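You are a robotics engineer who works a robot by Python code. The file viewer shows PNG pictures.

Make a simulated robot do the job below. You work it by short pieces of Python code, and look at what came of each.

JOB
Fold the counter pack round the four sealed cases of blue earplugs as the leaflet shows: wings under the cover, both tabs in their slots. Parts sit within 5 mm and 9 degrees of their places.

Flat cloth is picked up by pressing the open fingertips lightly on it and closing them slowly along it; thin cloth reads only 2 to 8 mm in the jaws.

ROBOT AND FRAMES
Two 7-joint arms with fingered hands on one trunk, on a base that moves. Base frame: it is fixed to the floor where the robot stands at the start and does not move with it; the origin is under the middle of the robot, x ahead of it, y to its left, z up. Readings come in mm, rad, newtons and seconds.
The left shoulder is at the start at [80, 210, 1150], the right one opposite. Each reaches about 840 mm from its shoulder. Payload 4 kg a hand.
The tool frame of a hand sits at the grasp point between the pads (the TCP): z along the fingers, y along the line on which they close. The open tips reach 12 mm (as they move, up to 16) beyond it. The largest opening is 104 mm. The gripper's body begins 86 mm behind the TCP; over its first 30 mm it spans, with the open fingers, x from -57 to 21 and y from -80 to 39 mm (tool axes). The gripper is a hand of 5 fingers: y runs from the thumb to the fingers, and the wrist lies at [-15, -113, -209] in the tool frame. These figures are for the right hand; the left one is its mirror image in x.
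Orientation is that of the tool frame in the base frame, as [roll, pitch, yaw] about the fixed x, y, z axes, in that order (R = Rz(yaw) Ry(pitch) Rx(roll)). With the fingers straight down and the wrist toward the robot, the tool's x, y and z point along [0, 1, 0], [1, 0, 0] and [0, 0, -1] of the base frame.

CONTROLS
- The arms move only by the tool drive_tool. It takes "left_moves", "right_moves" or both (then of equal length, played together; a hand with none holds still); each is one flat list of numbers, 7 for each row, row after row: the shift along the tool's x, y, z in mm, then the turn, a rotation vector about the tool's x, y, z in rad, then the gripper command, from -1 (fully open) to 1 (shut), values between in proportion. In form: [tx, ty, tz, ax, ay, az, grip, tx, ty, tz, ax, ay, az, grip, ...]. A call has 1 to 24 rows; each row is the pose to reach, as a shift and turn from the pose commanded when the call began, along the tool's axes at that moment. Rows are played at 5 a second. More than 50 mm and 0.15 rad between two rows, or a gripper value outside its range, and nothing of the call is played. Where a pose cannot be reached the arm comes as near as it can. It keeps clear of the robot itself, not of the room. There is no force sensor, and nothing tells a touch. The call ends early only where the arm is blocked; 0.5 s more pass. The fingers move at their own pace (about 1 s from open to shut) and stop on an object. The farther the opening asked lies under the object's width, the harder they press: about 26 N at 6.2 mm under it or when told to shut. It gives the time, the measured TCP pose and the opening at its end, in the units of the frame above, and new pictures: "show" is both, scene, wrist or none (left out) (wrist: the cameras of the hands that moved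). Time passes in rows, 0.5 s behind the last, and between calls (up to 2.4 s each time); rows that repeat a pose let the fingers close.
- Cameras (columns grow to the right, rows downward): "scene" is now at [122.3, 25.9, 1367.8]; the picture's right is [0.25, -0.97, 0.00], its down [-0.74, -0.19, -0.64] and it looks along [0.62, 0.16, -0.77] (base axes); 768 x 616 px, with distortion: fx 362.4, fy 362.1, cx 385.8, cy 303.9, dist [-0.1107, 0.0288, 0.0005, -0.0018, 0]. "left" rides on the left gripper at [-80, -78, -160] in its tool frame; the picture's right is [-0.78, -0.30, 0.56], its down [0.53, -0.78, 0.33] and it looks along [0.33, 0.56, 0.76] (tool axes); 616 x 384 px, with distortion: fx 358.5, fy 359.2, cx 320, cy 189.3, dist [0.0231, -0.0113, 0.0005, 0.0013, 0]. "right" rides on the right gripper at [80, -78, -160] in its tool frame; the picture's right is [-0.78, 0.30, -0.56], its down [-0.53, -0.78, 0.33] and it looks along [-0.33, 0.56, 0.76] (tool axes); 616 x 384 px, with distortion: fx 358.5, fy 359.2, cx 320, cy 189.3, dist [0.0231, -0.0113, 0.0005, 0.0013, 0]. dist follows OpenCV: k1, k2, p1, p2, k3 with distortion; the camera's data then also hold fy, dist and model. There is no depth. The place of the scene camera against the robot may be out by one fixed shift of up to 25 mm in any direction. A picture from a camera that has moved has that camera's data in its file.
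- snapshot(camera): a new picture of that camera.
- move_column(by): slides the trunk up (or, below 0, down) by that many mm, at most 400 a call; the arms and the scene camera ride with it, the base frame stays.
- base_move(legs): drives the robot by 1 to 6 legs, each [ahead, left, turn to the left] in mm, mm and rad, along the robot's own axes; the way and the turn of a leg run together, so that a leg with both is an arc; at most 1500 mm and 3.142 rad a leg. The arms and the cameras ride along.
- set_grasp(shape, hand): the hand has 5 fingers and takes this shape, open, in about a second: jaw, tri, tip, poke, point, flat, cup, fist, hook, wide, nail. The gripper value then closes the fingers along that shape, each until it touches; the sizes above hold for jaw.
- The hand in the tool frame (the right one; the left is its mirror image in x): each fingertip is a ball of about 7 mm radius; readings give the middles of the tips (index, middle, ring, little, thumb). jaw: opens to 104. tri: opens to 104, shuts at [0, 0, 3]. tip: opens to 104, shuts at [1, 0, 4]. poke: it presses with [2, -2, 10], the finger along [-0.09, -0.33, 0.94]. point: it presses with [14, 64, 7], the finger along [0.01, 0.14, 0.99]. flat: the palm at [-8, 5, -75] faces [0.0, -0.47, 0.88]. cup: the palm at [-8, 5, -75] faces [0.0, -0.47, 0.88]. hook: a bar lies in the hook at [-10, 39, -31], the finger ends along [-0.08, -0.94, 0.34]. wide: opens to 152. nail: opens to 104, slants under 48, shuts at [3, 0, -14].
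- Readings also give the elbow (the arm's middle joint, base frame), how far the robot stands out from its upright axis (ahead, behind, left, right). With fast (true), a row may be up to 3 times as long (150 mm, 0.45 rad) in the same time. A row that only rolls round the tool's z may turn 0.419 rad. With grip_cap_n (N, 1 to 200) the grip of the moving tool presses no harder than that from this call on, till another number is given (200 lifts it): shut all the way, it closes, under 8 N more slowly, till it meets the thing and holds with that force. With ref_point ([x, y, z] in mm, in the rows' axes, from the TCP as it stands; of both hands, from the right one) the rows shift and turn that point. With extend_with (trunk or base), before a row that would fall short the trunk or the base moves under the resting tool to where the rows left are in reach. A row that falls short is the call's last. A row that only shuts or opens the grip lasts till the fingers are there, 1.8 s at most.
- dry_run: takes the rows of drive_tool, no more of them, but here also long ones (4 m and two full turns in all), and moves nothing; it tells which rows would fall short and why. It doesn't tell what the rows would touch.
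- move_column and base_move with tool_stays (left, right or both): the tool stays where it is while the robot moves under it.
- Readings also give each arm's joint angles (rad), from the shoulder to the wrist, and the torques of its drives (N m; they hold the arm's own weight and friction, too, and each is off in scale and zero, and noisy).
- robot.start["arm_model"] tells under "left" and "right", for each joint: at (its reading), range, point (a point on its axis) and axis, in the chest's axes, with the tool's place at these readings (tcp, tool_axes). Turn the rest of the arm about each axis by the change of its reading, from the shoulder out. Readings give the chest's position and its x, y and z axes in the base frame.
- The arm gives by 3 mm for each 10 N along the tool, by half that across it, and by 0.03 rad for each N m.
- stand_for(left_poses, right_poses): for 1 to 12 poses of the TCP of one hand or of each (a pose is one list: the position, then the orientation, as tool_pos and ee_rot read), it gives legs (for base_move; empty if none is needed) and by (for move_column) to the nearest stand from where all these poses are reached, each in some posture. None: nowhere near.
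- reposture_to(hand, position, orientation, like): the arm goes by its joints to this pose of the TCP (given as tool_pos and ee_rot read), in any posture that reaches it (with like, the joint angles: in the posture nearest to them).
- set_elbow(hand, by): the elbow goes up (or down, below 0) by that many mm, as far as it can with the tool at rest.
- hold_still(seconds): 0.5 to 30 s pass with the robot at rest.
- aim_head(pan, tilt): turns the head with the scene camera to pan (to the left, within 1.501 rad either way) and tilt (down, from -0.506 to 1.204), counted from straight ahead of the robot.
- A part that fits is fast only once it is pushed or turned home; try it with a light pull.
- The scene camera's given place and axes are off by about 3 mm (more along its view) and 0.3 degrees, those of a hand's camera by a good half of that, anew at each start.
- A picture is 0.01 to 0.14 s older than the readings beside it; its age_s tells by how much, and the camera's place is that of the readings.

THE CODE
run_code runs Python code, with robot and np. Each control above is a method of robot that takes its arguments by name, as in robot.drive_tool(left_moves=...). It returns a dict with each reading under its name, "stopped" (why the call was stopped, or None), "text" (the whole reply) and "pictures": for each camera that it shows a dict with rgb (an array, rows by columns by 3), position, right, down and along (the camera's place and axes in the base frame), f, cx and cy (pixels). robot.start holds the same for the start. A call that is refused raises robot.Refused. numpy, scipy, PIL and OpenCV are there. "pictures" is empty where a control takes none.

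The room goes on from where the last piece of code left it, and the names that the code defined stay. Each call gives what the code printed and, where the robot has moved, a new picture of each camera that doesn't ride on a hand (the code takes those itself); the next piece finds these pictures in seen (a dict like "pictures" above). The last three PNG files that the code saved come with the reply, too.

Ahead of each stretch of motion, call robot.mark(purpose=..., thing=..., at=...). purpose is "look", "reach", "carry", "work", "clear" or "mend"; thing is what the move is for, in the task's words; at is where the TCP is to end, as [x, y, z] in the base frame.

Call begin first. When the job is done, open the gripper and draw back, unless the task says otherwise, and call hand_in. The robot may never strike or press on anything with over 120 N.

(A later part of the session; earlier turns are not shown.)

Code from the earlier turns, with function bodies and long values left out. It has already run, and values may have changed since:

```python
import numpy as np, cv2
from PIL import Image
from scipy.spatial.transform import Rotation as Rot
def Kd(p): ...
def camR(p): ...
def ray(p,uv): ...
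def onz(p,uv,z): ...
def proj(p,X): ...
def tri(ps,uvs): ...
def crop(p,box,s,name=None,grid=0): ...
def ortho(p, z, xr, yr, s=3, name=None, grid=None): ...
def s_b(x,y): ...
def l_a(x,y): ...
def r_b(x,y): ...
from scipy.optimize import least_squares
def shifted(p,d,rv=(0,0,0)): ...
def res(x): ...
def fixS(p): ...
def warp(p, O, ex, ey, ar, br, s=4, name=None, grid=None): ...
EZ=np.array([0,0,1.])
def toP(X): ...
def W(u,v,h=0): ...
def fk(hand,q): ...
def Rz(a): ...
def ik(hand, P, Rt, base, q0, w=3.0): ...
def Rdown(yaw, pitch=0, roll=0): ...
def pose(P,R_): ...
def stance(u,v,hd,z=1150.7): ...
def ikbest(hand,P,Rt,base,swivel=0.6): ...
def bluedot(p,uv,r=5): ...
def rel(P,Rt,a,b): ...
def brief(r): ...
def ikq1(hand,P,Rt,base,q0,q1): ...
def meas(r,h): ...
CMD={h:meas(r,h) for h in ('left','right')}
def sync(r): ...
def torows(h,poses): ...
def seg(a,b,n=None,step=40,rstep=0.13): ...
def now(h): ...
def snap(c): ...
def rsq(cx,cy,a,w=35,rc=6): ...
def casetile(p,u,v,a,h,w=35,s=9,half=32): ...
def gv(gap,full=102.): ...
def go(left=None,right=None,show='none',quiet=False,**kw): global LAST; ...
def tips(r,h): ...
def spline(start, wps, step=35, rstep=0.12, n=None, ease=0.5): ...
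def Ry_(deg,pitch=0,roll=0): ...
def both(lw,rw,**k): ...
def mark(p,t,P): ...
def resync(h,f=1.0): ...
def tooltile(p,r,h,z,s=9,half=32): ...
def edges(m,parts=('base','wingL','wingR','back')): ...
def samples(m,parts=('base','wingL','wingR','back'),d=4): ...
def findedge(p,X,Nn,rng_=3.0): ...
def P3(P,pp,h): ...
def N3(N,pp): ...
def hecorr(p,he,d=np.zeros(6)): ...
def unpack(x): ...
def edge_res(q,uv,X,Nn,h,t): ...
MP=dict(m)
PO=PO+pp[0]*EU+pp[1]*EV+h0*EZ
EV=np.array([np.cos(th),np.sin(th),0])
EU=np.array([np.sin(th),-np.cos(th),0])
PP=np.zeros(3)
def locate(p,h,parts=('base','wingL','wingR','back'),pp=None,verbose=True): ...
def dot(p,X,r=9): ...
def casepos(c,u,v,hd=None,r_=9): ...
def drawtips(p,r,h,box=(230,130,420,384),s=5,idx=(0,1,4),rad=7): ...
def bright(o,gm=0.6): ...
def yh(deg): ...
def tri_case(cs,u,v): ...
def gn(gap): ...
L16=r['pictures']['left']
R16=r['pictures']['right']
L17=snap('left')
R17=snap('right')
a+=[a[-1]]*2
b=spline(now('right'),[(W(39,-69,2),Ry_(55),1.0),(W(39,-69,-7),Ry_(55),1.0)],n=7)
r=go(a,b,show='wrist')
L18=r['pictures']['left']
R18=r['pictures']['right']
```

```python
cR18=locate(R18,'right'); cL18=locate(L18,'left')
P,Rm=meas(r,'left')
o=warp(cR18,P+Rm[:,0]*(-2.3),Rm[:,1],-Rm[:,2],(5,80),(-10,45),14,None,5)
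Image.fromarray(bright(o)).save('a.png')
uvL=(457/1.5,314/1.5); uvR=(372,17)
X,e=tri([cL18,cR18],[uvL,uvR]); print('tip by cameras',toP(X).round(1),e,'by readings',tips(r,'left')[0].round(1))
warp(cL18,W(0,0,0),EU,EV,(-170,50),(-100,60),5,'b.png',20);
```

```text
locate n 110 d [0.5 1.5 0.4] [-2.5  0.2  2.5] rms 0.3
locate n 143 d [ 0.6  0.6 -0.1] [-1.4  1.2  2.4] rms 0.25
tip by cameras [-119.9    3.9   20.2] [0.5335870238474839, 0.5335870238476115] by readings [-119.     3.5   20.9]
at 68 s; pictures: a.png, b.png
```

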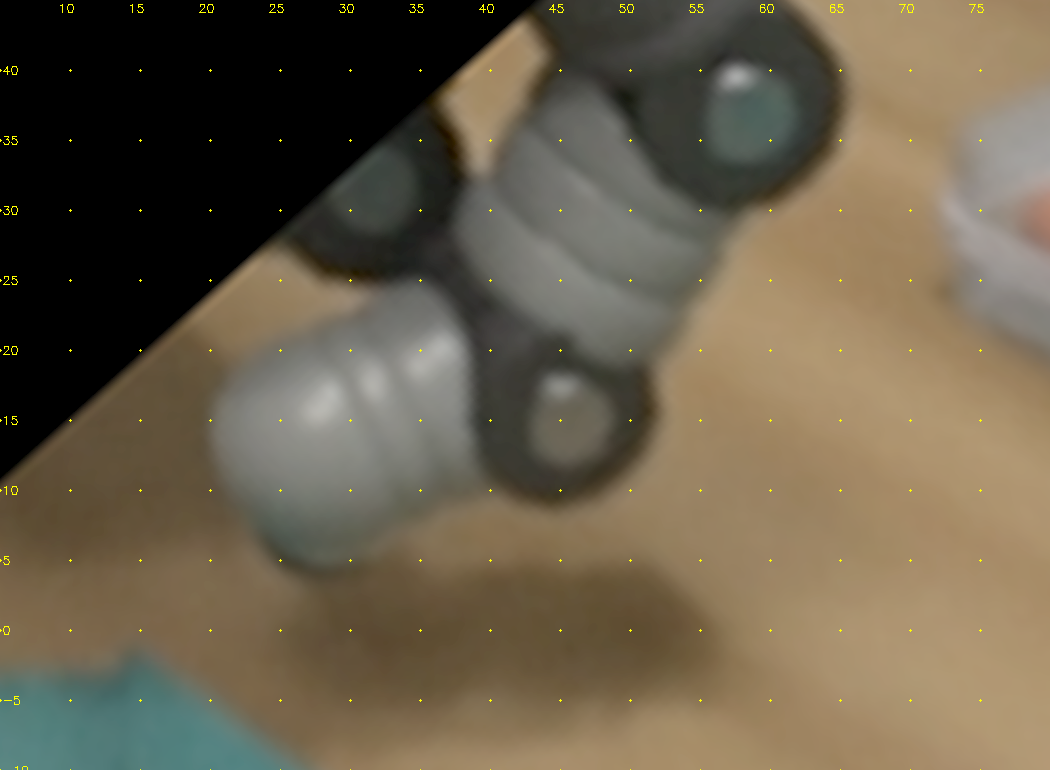

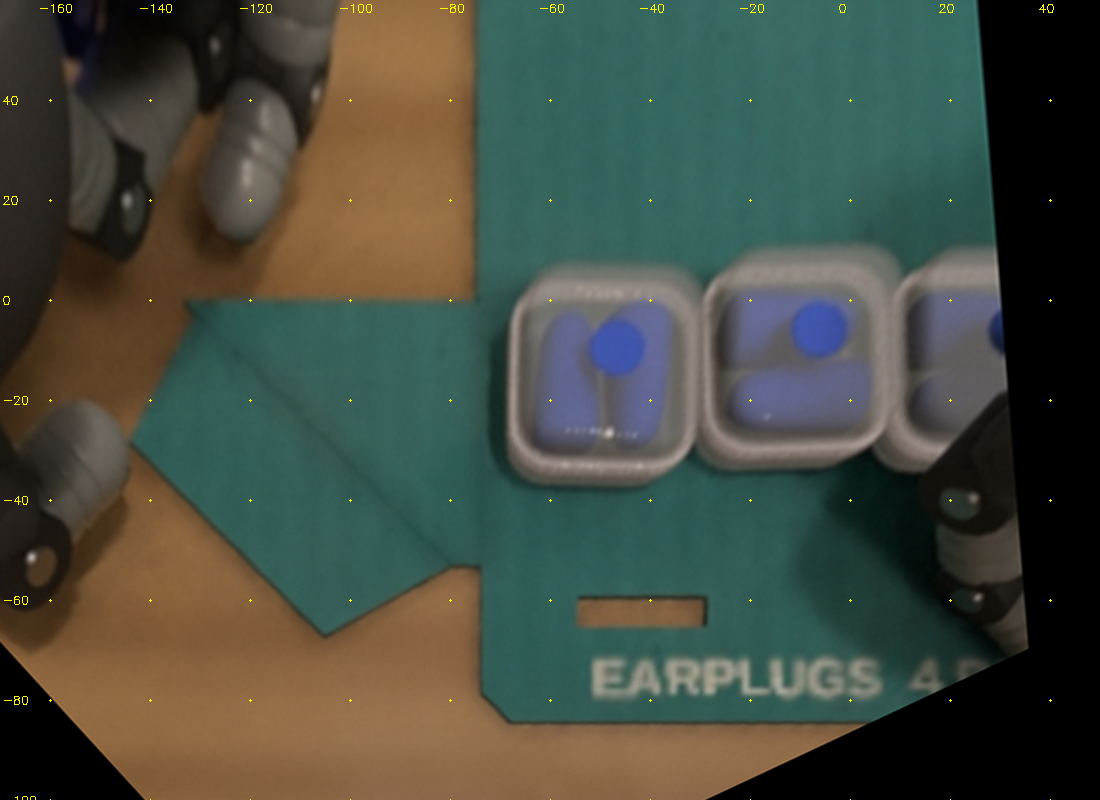

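```python
mark('work','left wing of the counter pack',W(-135.5,-21,-9))
gL=gn(40); RL=Ry_(-30)
a=[(W(-135.5,-13.5,1),RL,gL),(W(-135.5,-13.5,-4),RL,gL),(W(-135.5,-13.5,-7),RL,gL),(W(-135.5,-13.5,-8.8),RL,gL)]
r=go(a,None,show='none'); print(r['left_fingertips'][0],r['left_fingertips'][4],tips(r,'left')[[0,4]].round(1),r['left_joint torques'])
def look(name='a.png',lb=(250,130,470,330),rb=(240,0,460,130)):
    global Lp,Rp
    Lp=snap('left'); Rp=snap('right')
    a=bright(np.array(crop(Lp,lb,1100/(lb[2]-lb[0]))),0.7); b=bright(np.array(crop(Rp,rb,1100/(rb[2]-rb[0]))),0.7)
    w=min(a.shape[1],b.shape[1]); Image.fromarray(np.vstack([a[:,:w],b[:,:w]])).save(name)
look('a.png',lb=(250,150,470,310))
```

```text
left P [-135.8  -13.7   -7.5] err [-0.3 -0.2  1.3] rot err [ 0.001  0.003 -0.   ] gap 40.4 q [ 1.2   0.64 -1.29  1.71  0.82 -1.23 -0.3 ] elbow [-280. -381.  108.]
[-2.3, 27.0, -13.5] [-1.4, -27.5, -15.2] [[-120.3    8.5    6. ]
 [-148.3  -38.2    7.7]] [0.29, 10.49, 3.33, 3.91, 0.23, 0.61, -0.07]
at 69 s; pictures: scene, a.png
```

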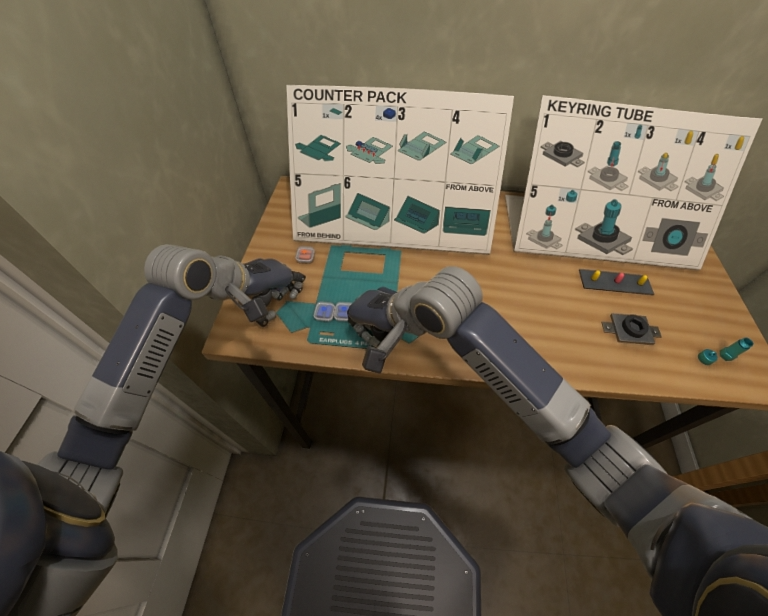

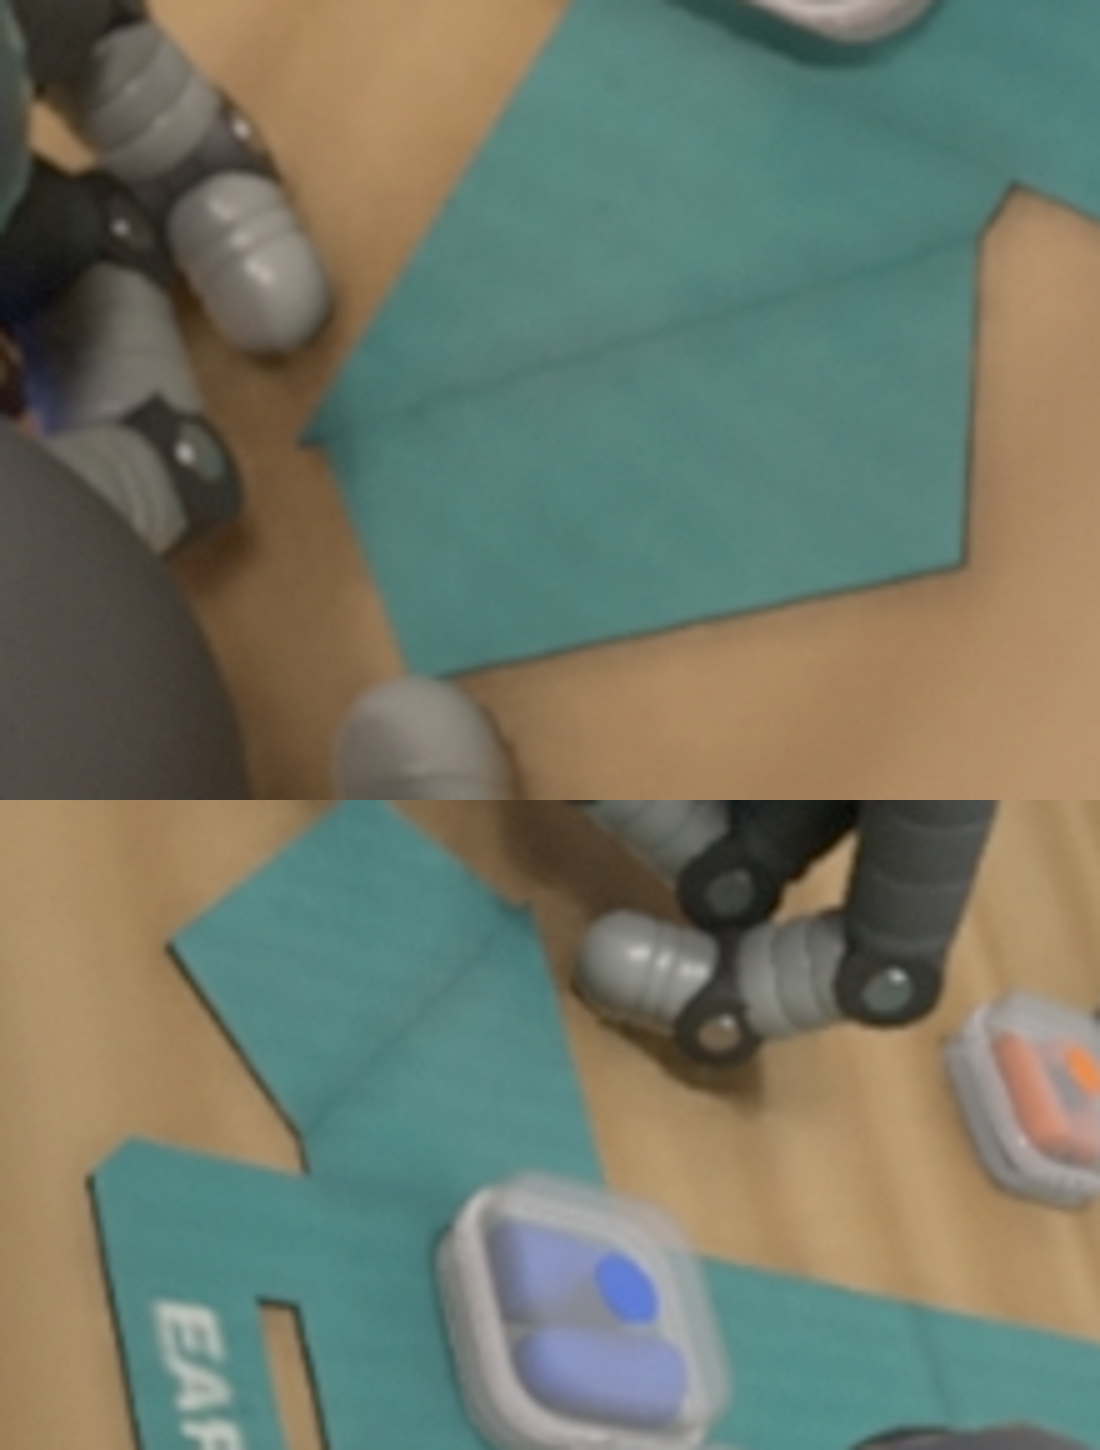

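```python
a=[(W(-135.5,-13.5-d,-9.8),RL,gL) for d in (1,3,5,7)]
r=go(a,None,show='none'); print(r['left_fingertips'][0],r['left_fingertips'][4],tips(r,'left')[[0,4]].round(1),r['left_joint torques'])
look('a.png',lb=(250,150,470,310))
c=locate(Rp,'right',parts=('base','back')); c2=locate(Lp,'left',parts=('base','back'))
```

```text
left P [-135.5  -19.5   -8.5] err [0.  1.  1.3] rot err [-0.003  0.004 -0.003] gap 41.5 q [ 1.23  0.64 -1.32  1.73  0.82 -1.22 -0.3 ] elbow [-282. -385.  105.]
[-1.4, 28.1, -14.2] [-1.4, -27.5, -15.2] [[-120.3    4.1    5.7]
 [-147.9  -44.2    6.6]] [0.93, 9.84, 2.98, 3.74, 0.11, 0.05, -0.12]
locate n 75 d [0.3 1.6 0.1] [-0.9 -0.   0.6] rms 0.26
locate n 101 d [ 0.6  1.7 -0.1] [-0.7  2.5  2. ] rms 0.31
at 70 s; pictures: scene, a.png
```

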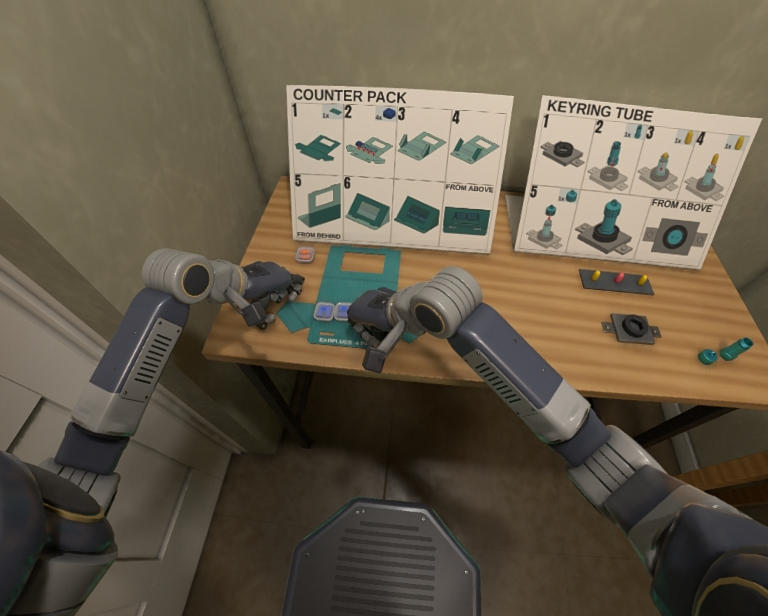

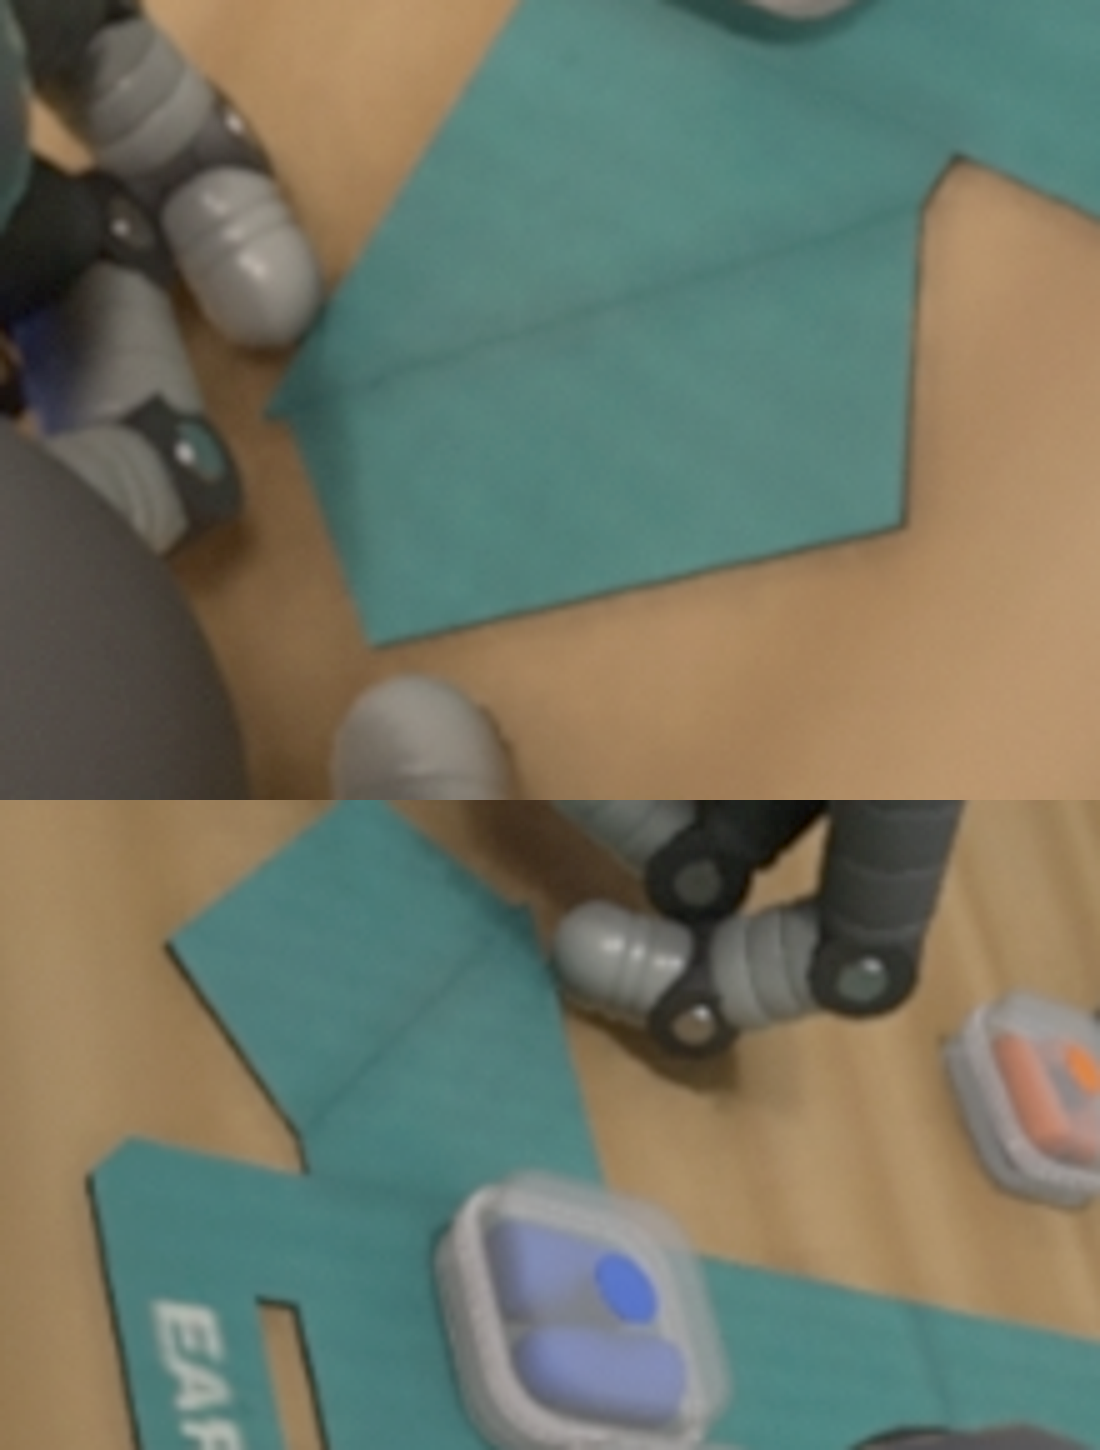

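```python
Rprev=Rp
a=[(W(-135.5,-20.5-d,-9.8),RL,gL) for d in (1.7,3.5)]
r=go(a,None,show='none'); print(r['left_fingertips'][0],r['left_fingertips'][4],tips(r,'left')[[0,4]].round(1),r['left_joint torques'])
look('a.png',lb=(250,150,470,310))
def blend(p,q,box,s,name):
    a=np.array(crop(p,box,s).convert('L')); b=np.array(crop(q,box,s).convert('L')); Image.fromarray(bright(np.dstack([a,b,b]),0.7)).save(name)
blend(Rprev,Rp,(240,0,400,130),7,'b.png')
```

```text
left P [-135.8  -23.5   -8.3] err [-0.3  0.5  1.5] rot err [-0.001  0.004 -0.001] gap 41.8 q [ 1.25  0.63 -1.33  1.74  0.82 -1.23 -0.3 ] elbow [-280. -391.  107.]
[-1.4, 28.1, -14.2] [-1.4, -27.5, -15.2] [[-1.206e+02  1.000e-01  5.900e+00]
 [-1.483e+02 -4.810e+01  6.900e+00]] [0.02, 10.68, 3.19, 3.85, 0.39, 0.22, 0.0]
at 71 s; pictures: scene, a.png, b.png
```

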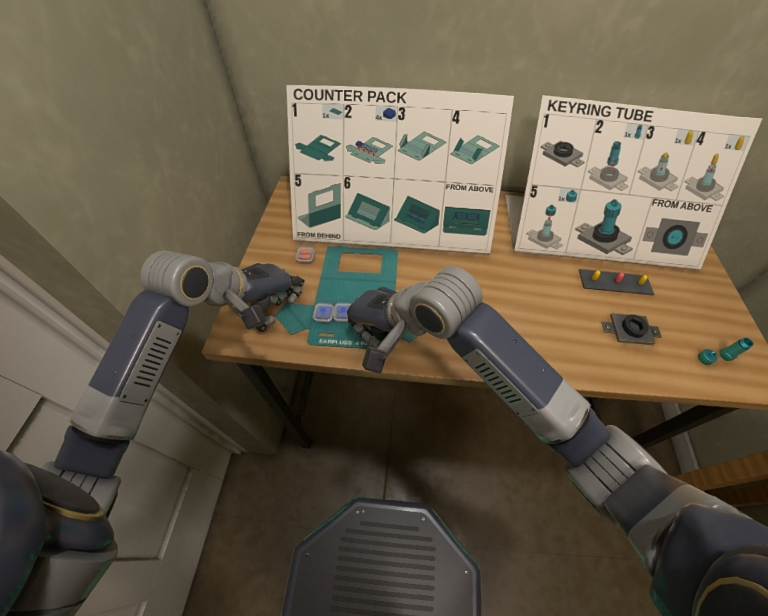

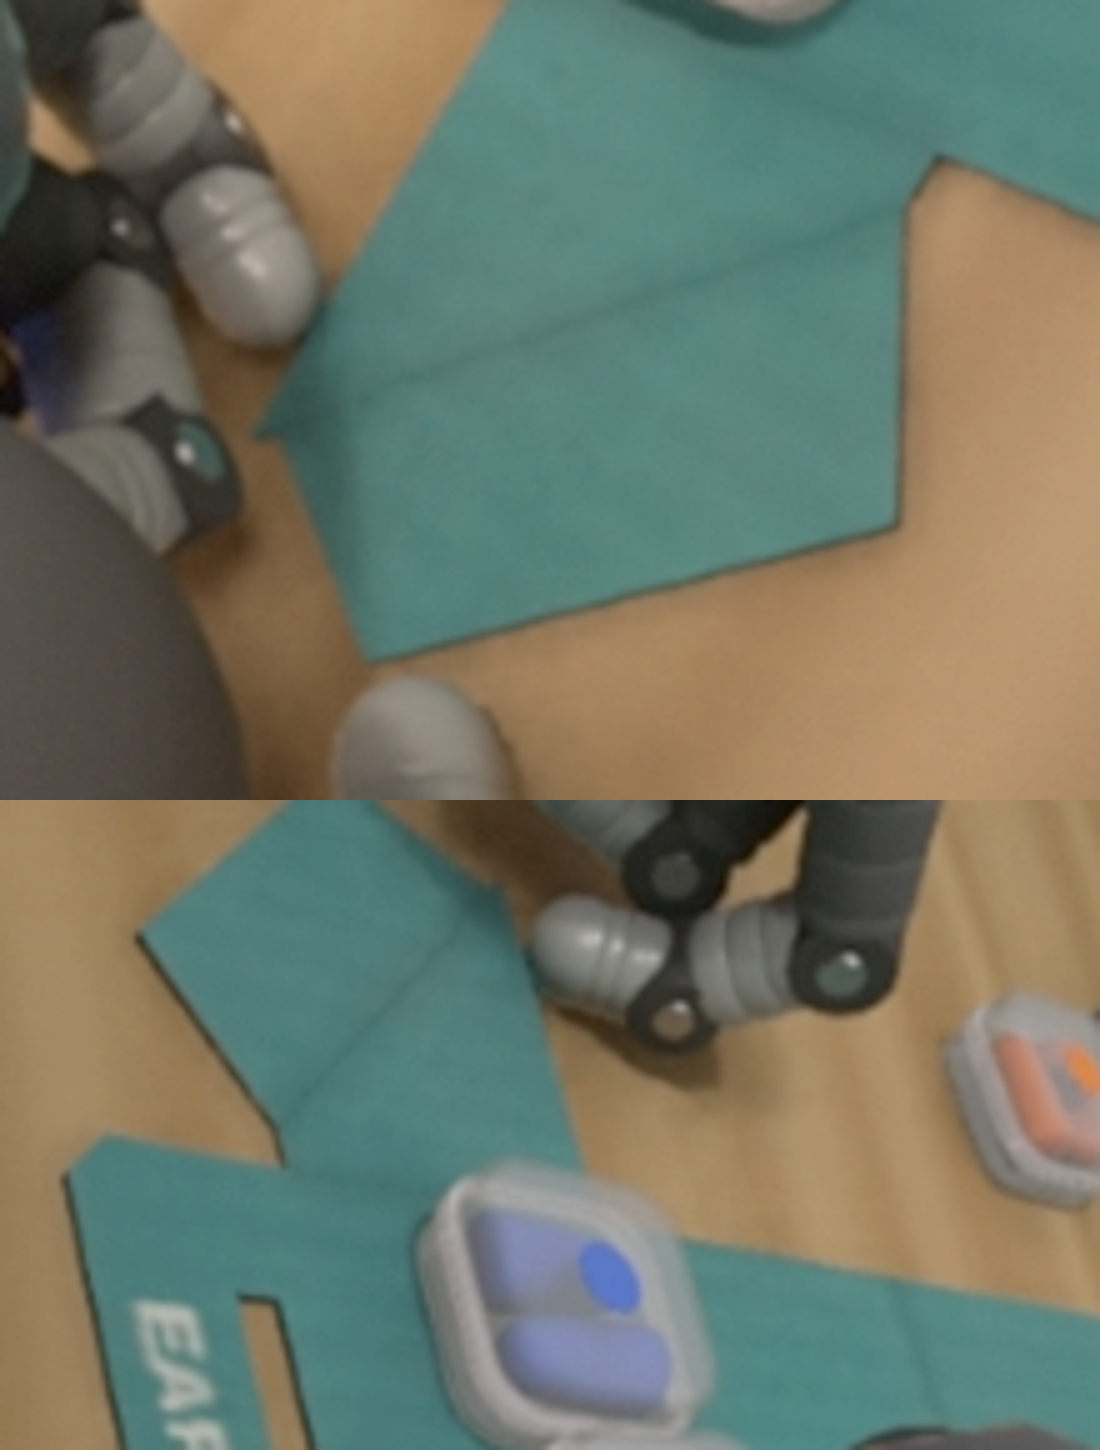

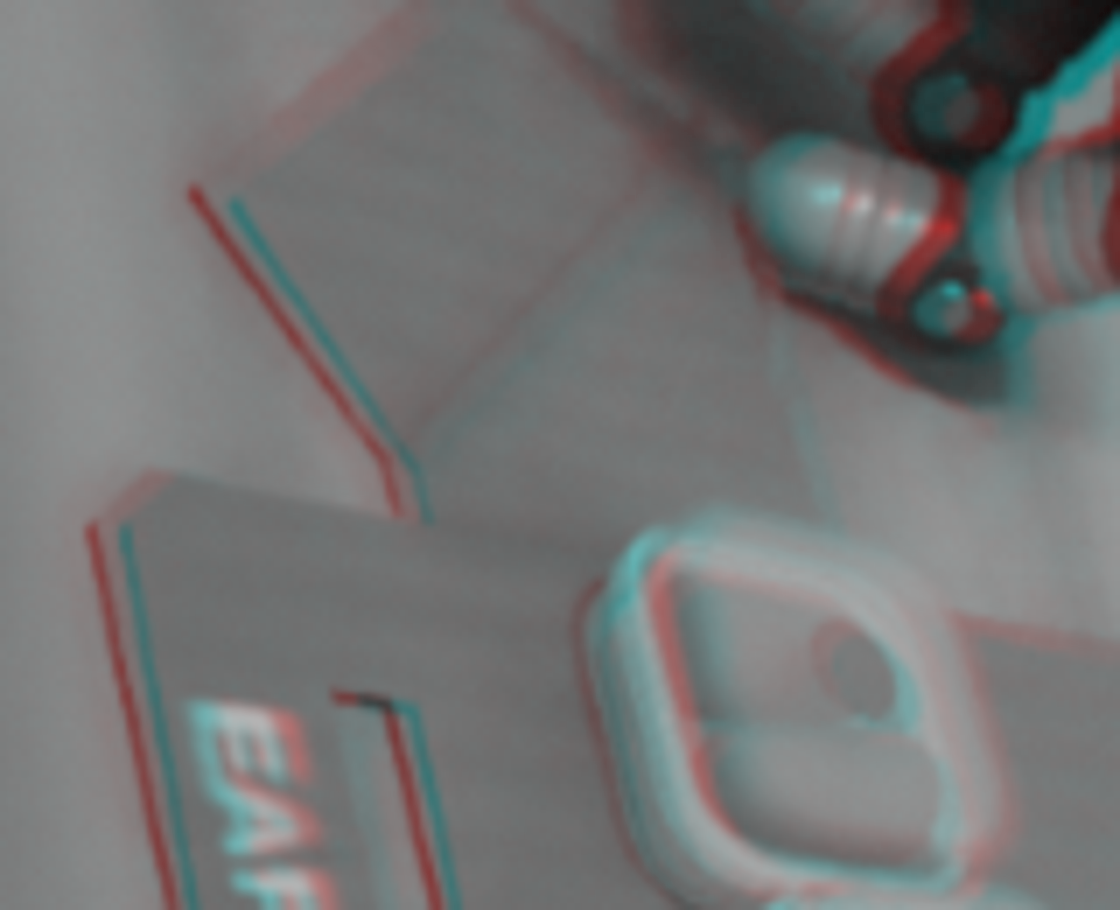

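```python
def packpose(cams,parts=('base','back'),pp0=None,verbose=True):
    pp=np.array(PP if pp0 is None else pp0,float); P,N=samples(MP,parts)
    for it in range(4):
        obs=[findedge(c,P3(P,pp,0),N3(N,pp),[6,4.5,3.2,3.2][it]) for c in cams]
        def f(x):
            X=P3(P,x,0); Nn=N3(N,x)
            return np.concatenate([edge_res(c,uv[ok],X[ok],Nn[ok],0,0.8)/0.4 for c,(ok,uv) in zip(cams,obs) if ok.sum()>0]+[(x-pp)/np.array([20,20,0.3])])
        s=least_squares(f,pp,loss='soft_l1',f_scale=2,x_scale=[1,1,0.01]); pp=s.x
    if verbose: print('pack',pp[:2].round(1),np.degrees(pp[2]).round(2),[int(o[0].sum()) for o in obs],np.std(s.fun).round(2))
    return pp
cR=dict(c); cR['rgb']=Rp['rgb']
cRhold={k:v for k,v in locate(Rprev,'right',parts=('base','back')).items()}
def Rcam(p): q=dict(cRhold); q['rgb']=p['rgb']; return q
PP=packpose([Rcam(Rp)],pp0=[-1.5,-1,0.02])
def Q(u,v,h=0): return P3(np.array([[u,v]],float),PP,h)[0]
def Qd(u,v,h=0): return Q(u,v,h)-Q(0,0,0)
def toQ(X):
    p=toP(X); c_,s_=np.cos(PP[2]),np.sin(PP[2]); du=p[...,0]-PP[0]; dv=p[...,1]-PP[1]
    return np.stack([c_*du+s_*dv,-s_*du+c_*dv,p[...,2]],-1)
def about(pose_,O,axis,deg,frac=1.0,ref=None):
    M=Rot.from_rotvec(np.array(axis)*np.radians(deg)).as_matrix(); Mf=Rot.from_rotvec(np.array(axis)*np.radians(deg*frac)).as_matrix()
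    ref=pose_[0] if ref is None else ref
    return (O+M@(ref-O)+Mf@(pose_[0]-ref),Mf@pose_[1],pose_[2])
start=now('left'); HO=Q(-74.5,0,-0.5); HA=Qd(0,1,0)
print(toP(about(start,HO,HA,10)[0]))
a=[]
for k,dg in enumerate((2.5,5,8,11)):
    p=about(start,HO,HA,dg); a.append((p[0]-HA*0.3*(k+1),p[1],p[2]))
r=go(a,None); print(tips(r,'left')[[0,4]].round(1))
Rprev=Rp; look('a.png',lb=(250,150,470,310)); blend(Rprev,Rp,(240,0,400,130),7,'b.png')
```

```text
locate n 75 d [0.3 1.6 0.1] [-0.9 -0.   0.6] rms 0.26
pack [-2. -1.] 1.73 [77] 0.24
[-136.20875151  -24.02135457    0.69525689]
left P [-137.5  -25.7    2.5] err [-1.4 -0.5  0.7] rot err [ 0.002 -0.001  0.004] gap 40.5 q [ 1.15  0.7  -1.36  1.81  0.64 -1.33 -0.17] elbow [-291. -369.  113.]
[[-120.6   -3.5   13.3]
 [-147.   -50.    20. ]]
at 72 s; pictures: scene, a.png, b.png
```

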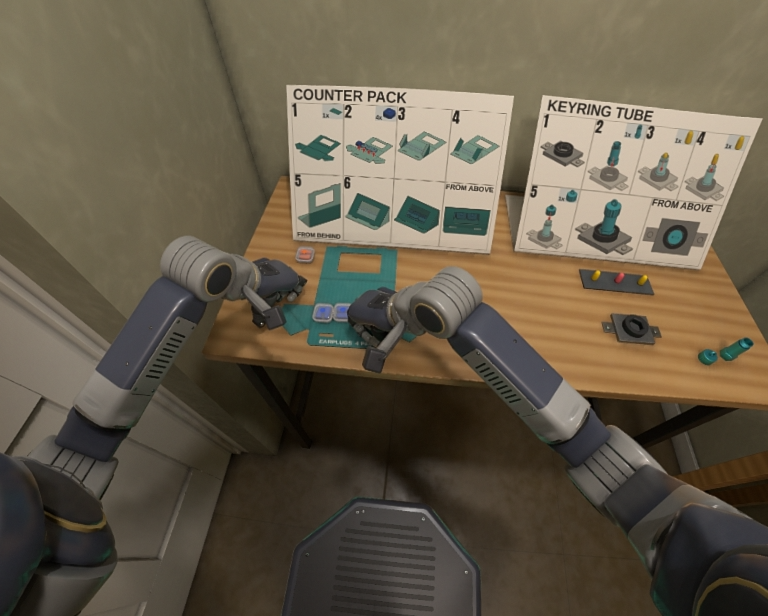

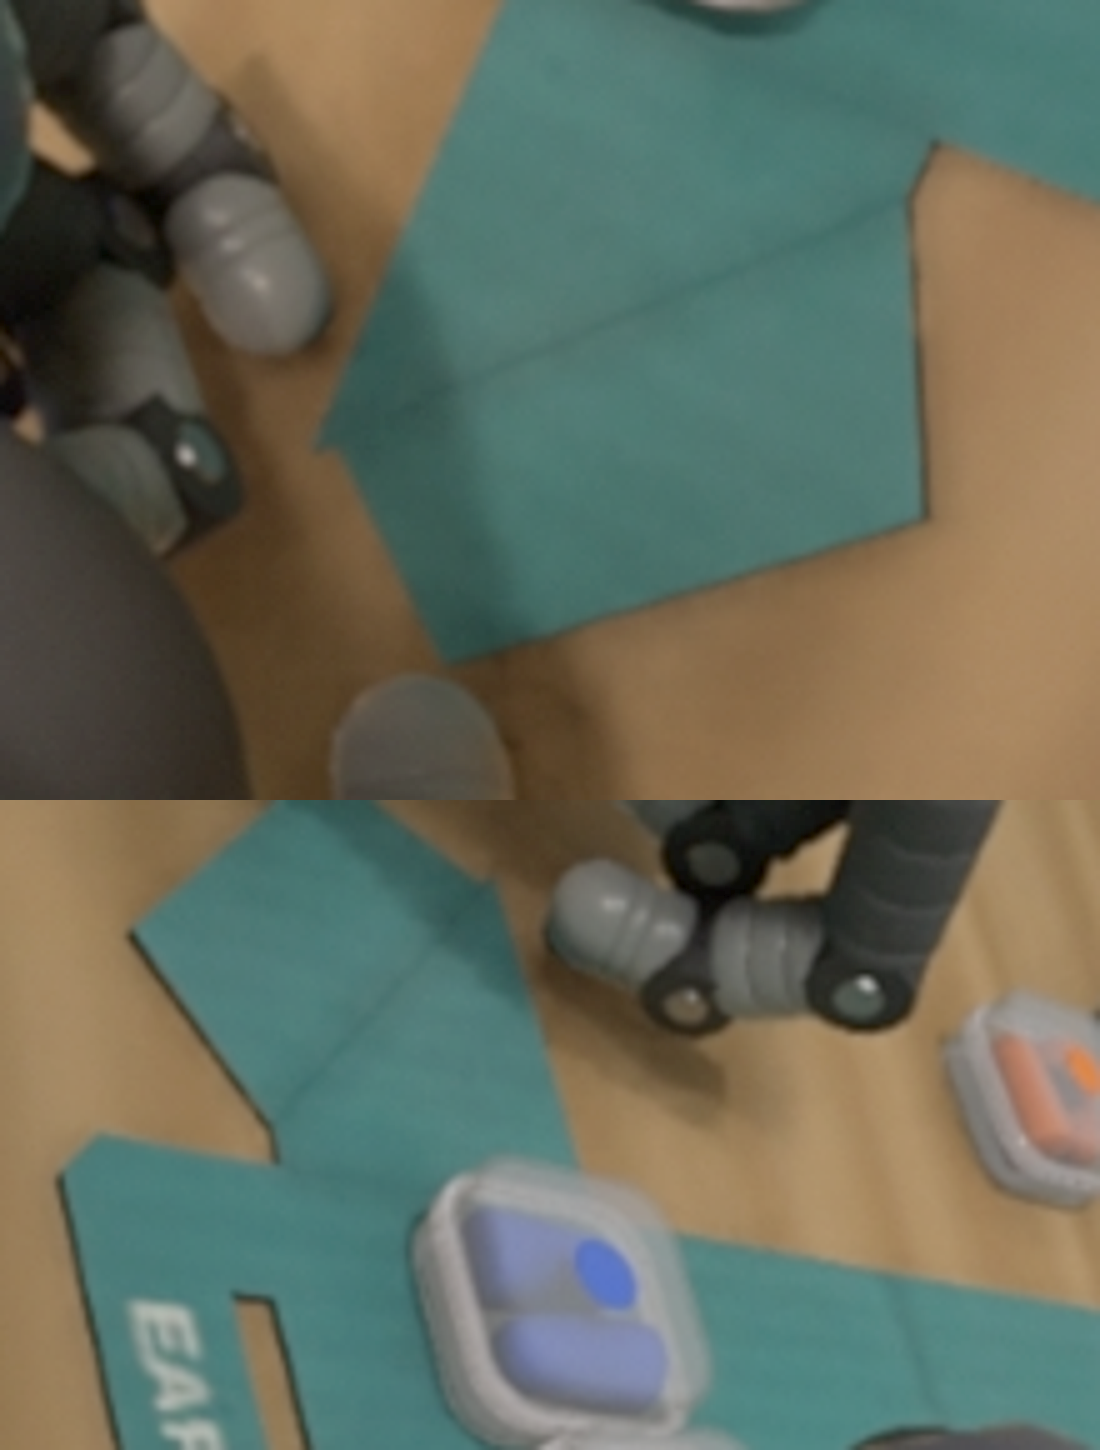

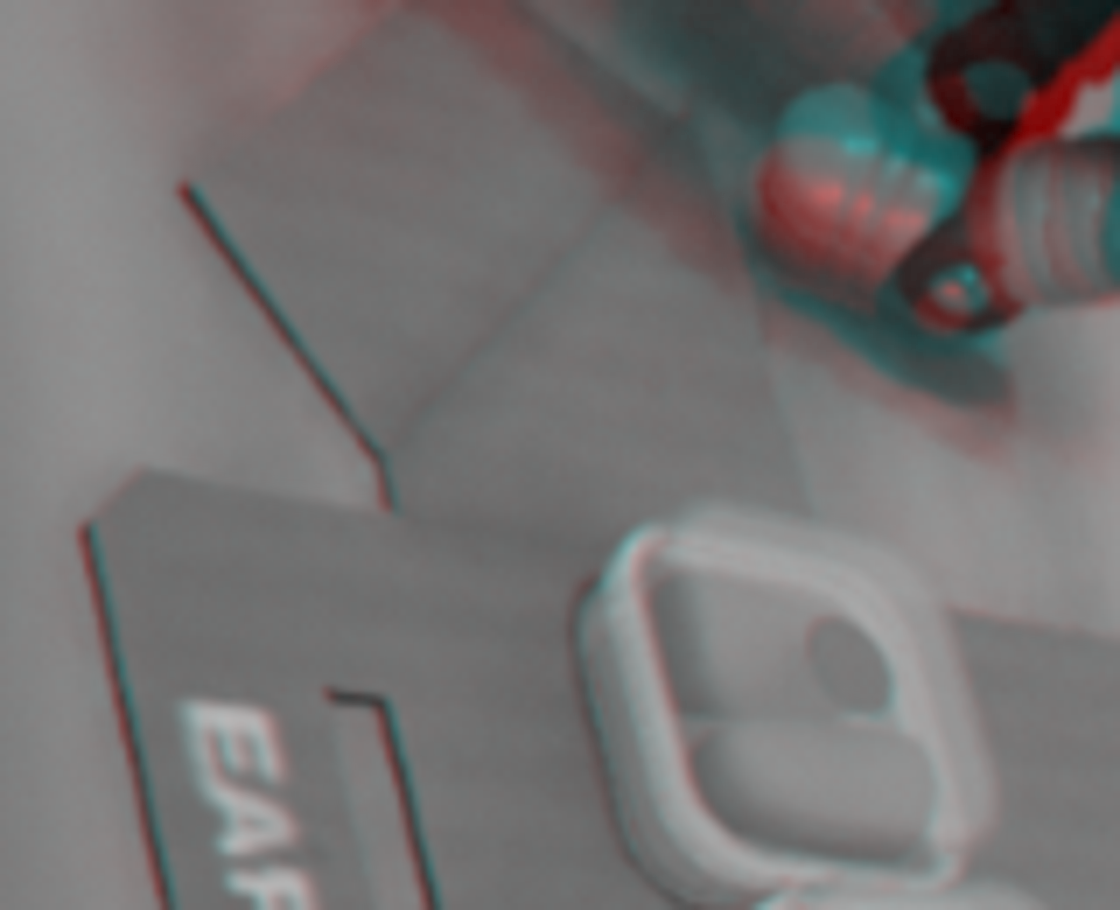

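```python
PP=packpose([Rcam(Rp)])
def RQ(deg,pitch=0,roll=0): return Ry_(deg+np.degrees(PP[2]),pitch,roll)
mark('mend','left wing of the counter pack',Q(-132.5,-17,-10))
RL=RQ(-23); mid=np.array([-131.2,-17.1]); tcp=Q(*mid)-RL@np.array([-1.8,0,0])
def at(P,h): return np.array([P[0],P[1],PO[2]+h])
a=spline(now('left'),[(at(tcp,0),RL,gL)],n=3)+[(at(tcp,h),RL,gL) for h in (-5,-8.5,-10.5,-11.7)]
b=[(W(39,-69,-8.5),Ry_(55),1.0)]
r=go(a,b); print(r['left_fingertips'][0],r['left_fingertips'][4],toQ(PO+tips(r,'left')[[0,4]]@np.array([EU,EV,EZ])).round(1),r['left_joint torques'],r['right_joint torques'])
look('a.png',lb=(250,150,470,330))
```

```text
pack [-2.4 -1.3] 2.1 [78] 0.21
left P [-134.3  -22.7   -8.9] err [ 0.3 -0.2  2.8] rot err [-0.001  0.004  0.003] gap 40.7 q [ 1.24  0.57 -1.32  1.78  0.66 -1.24 -0.13] elbow [-266. -393.   97.]
right P [ 38.8 -67.7  -5.8] err [-0.2  1.3  2.7] rot err [-0.005  0.001  0.001] gap 0.0 q [ 0.29  0.59 -1.12  1.65  0.57 -1.23 -0.02] elbow [ 372. -283.   95.]
[-2.0, 25.8, -14.9] [-1.4, -27.5, -15.2] [[-120.5    6.3    6. ]
 [-142.   -42.4    6.3]] [0.6, 9.27, 2.82, 3.3, 0.02, 0.19, -0.08] [0.46, 7.34, 0.68, 4.05, -0.32, 0.1, -0.23]
at 74 s; pictures: scene, a.png
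```

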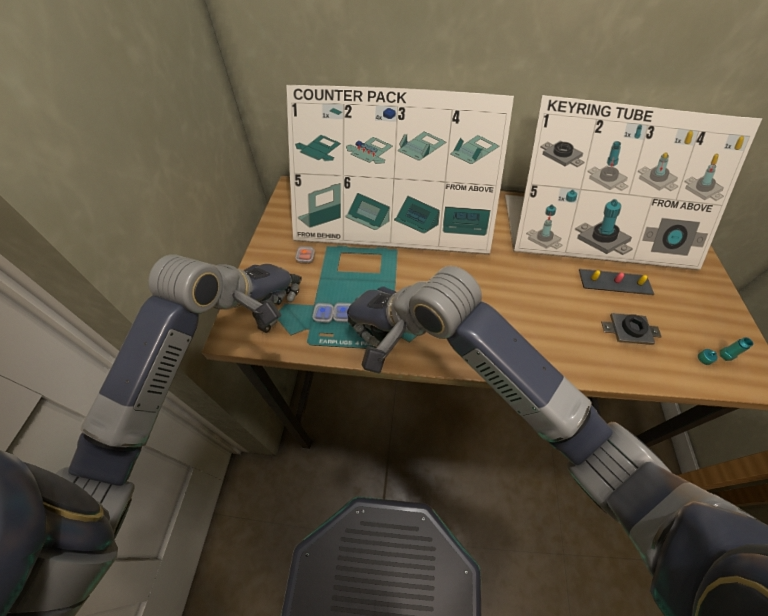

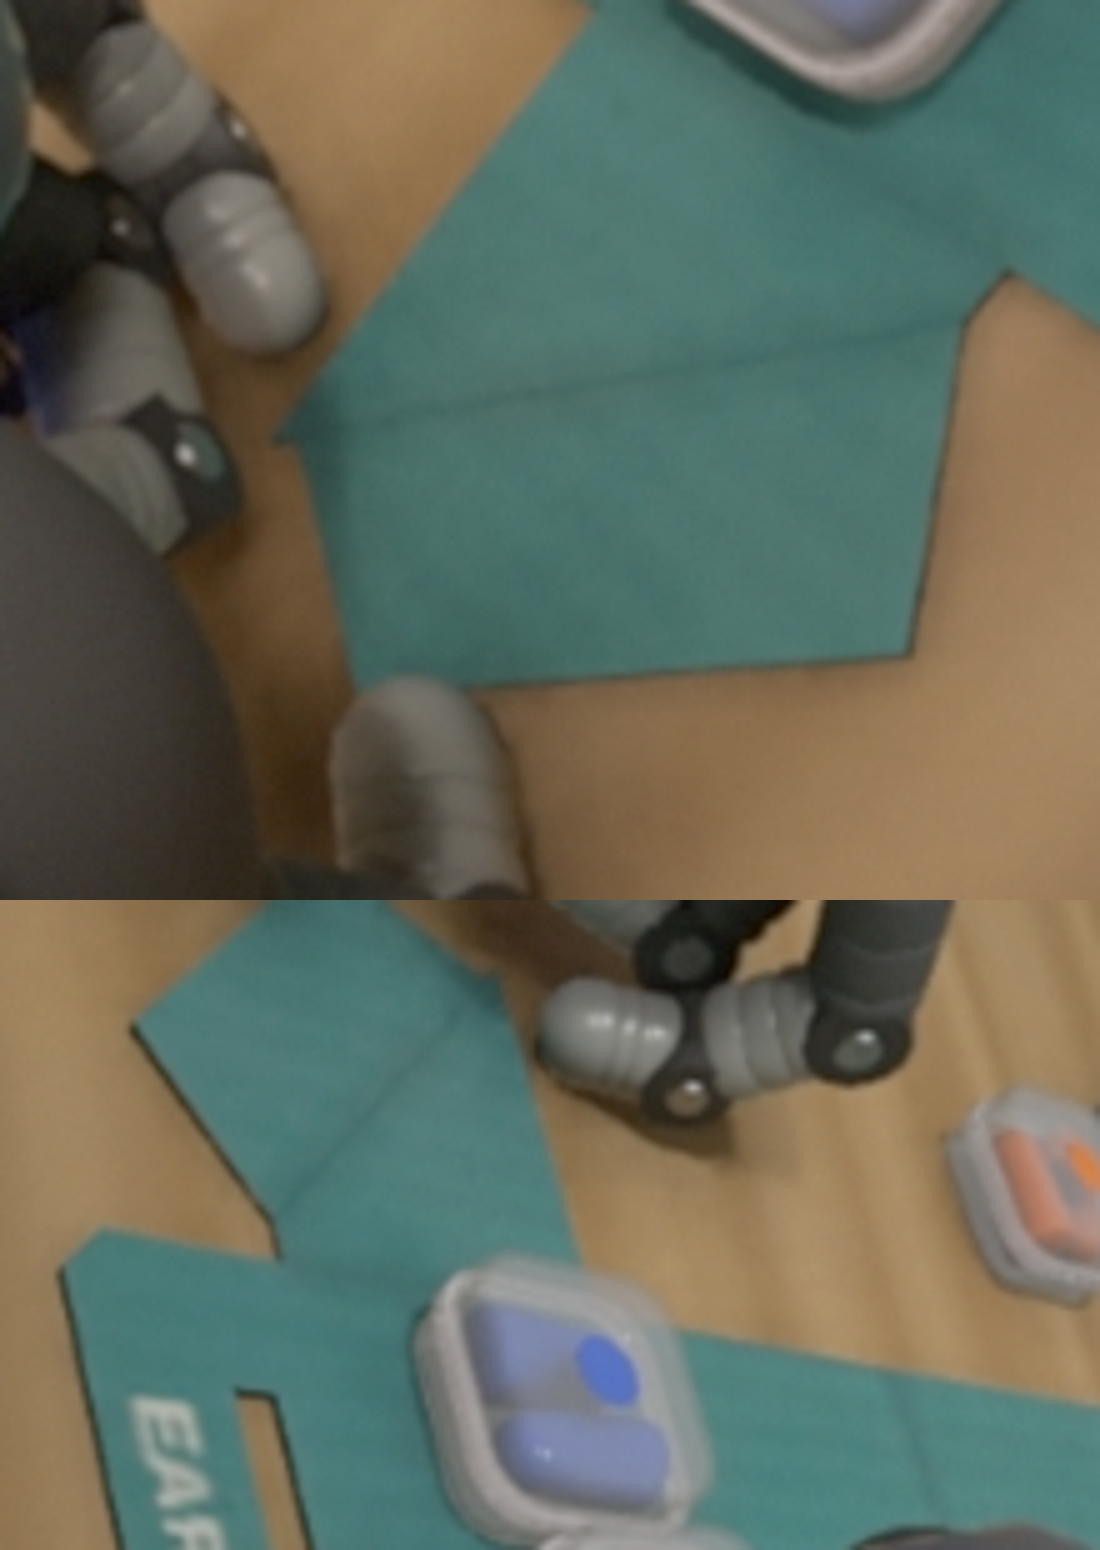

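```python
mark('work','left wing of the counter pack',CMD['left'][0])
P0=CMD['left'][0].copy()
r=go([(P0,RL,gn(18))]*3,None,grip_cap_n=5); print(r['left_fingertips'][0],r['left_fingertips'][4],toQ(PO+tips(r,'left')[[0,4]]@np.array([EU,EV,EZ])).round(1),r['left_joint torques'])
Rprev=Rp; look('a.png',lb=(250,150,470,330)); blend(Rprev,Rp,(240,0,400,130),7,'b.png')
```

```text
left P [-134.2  -22.6   -8.8] err [ 0.4 -0.1  2.9] rot err [0.002 0.005 0.   ] gap 35.1 q [ 1.24  0.57 -1.32  1.78  0.66 -1.24 -0.13] elbow [-266. -394.   91.]
[-1.9, 23.1, -14.8] [-1.2, -25.0, -14.7] [[-121.6    4.     5.9]
 [-141.1  -40.     5.9]] [0.5, 9.86, 2.46, 3.41, -0.02, 0.13, -0.04]
at 75 s; pictures: scene, a.png, b.png
```

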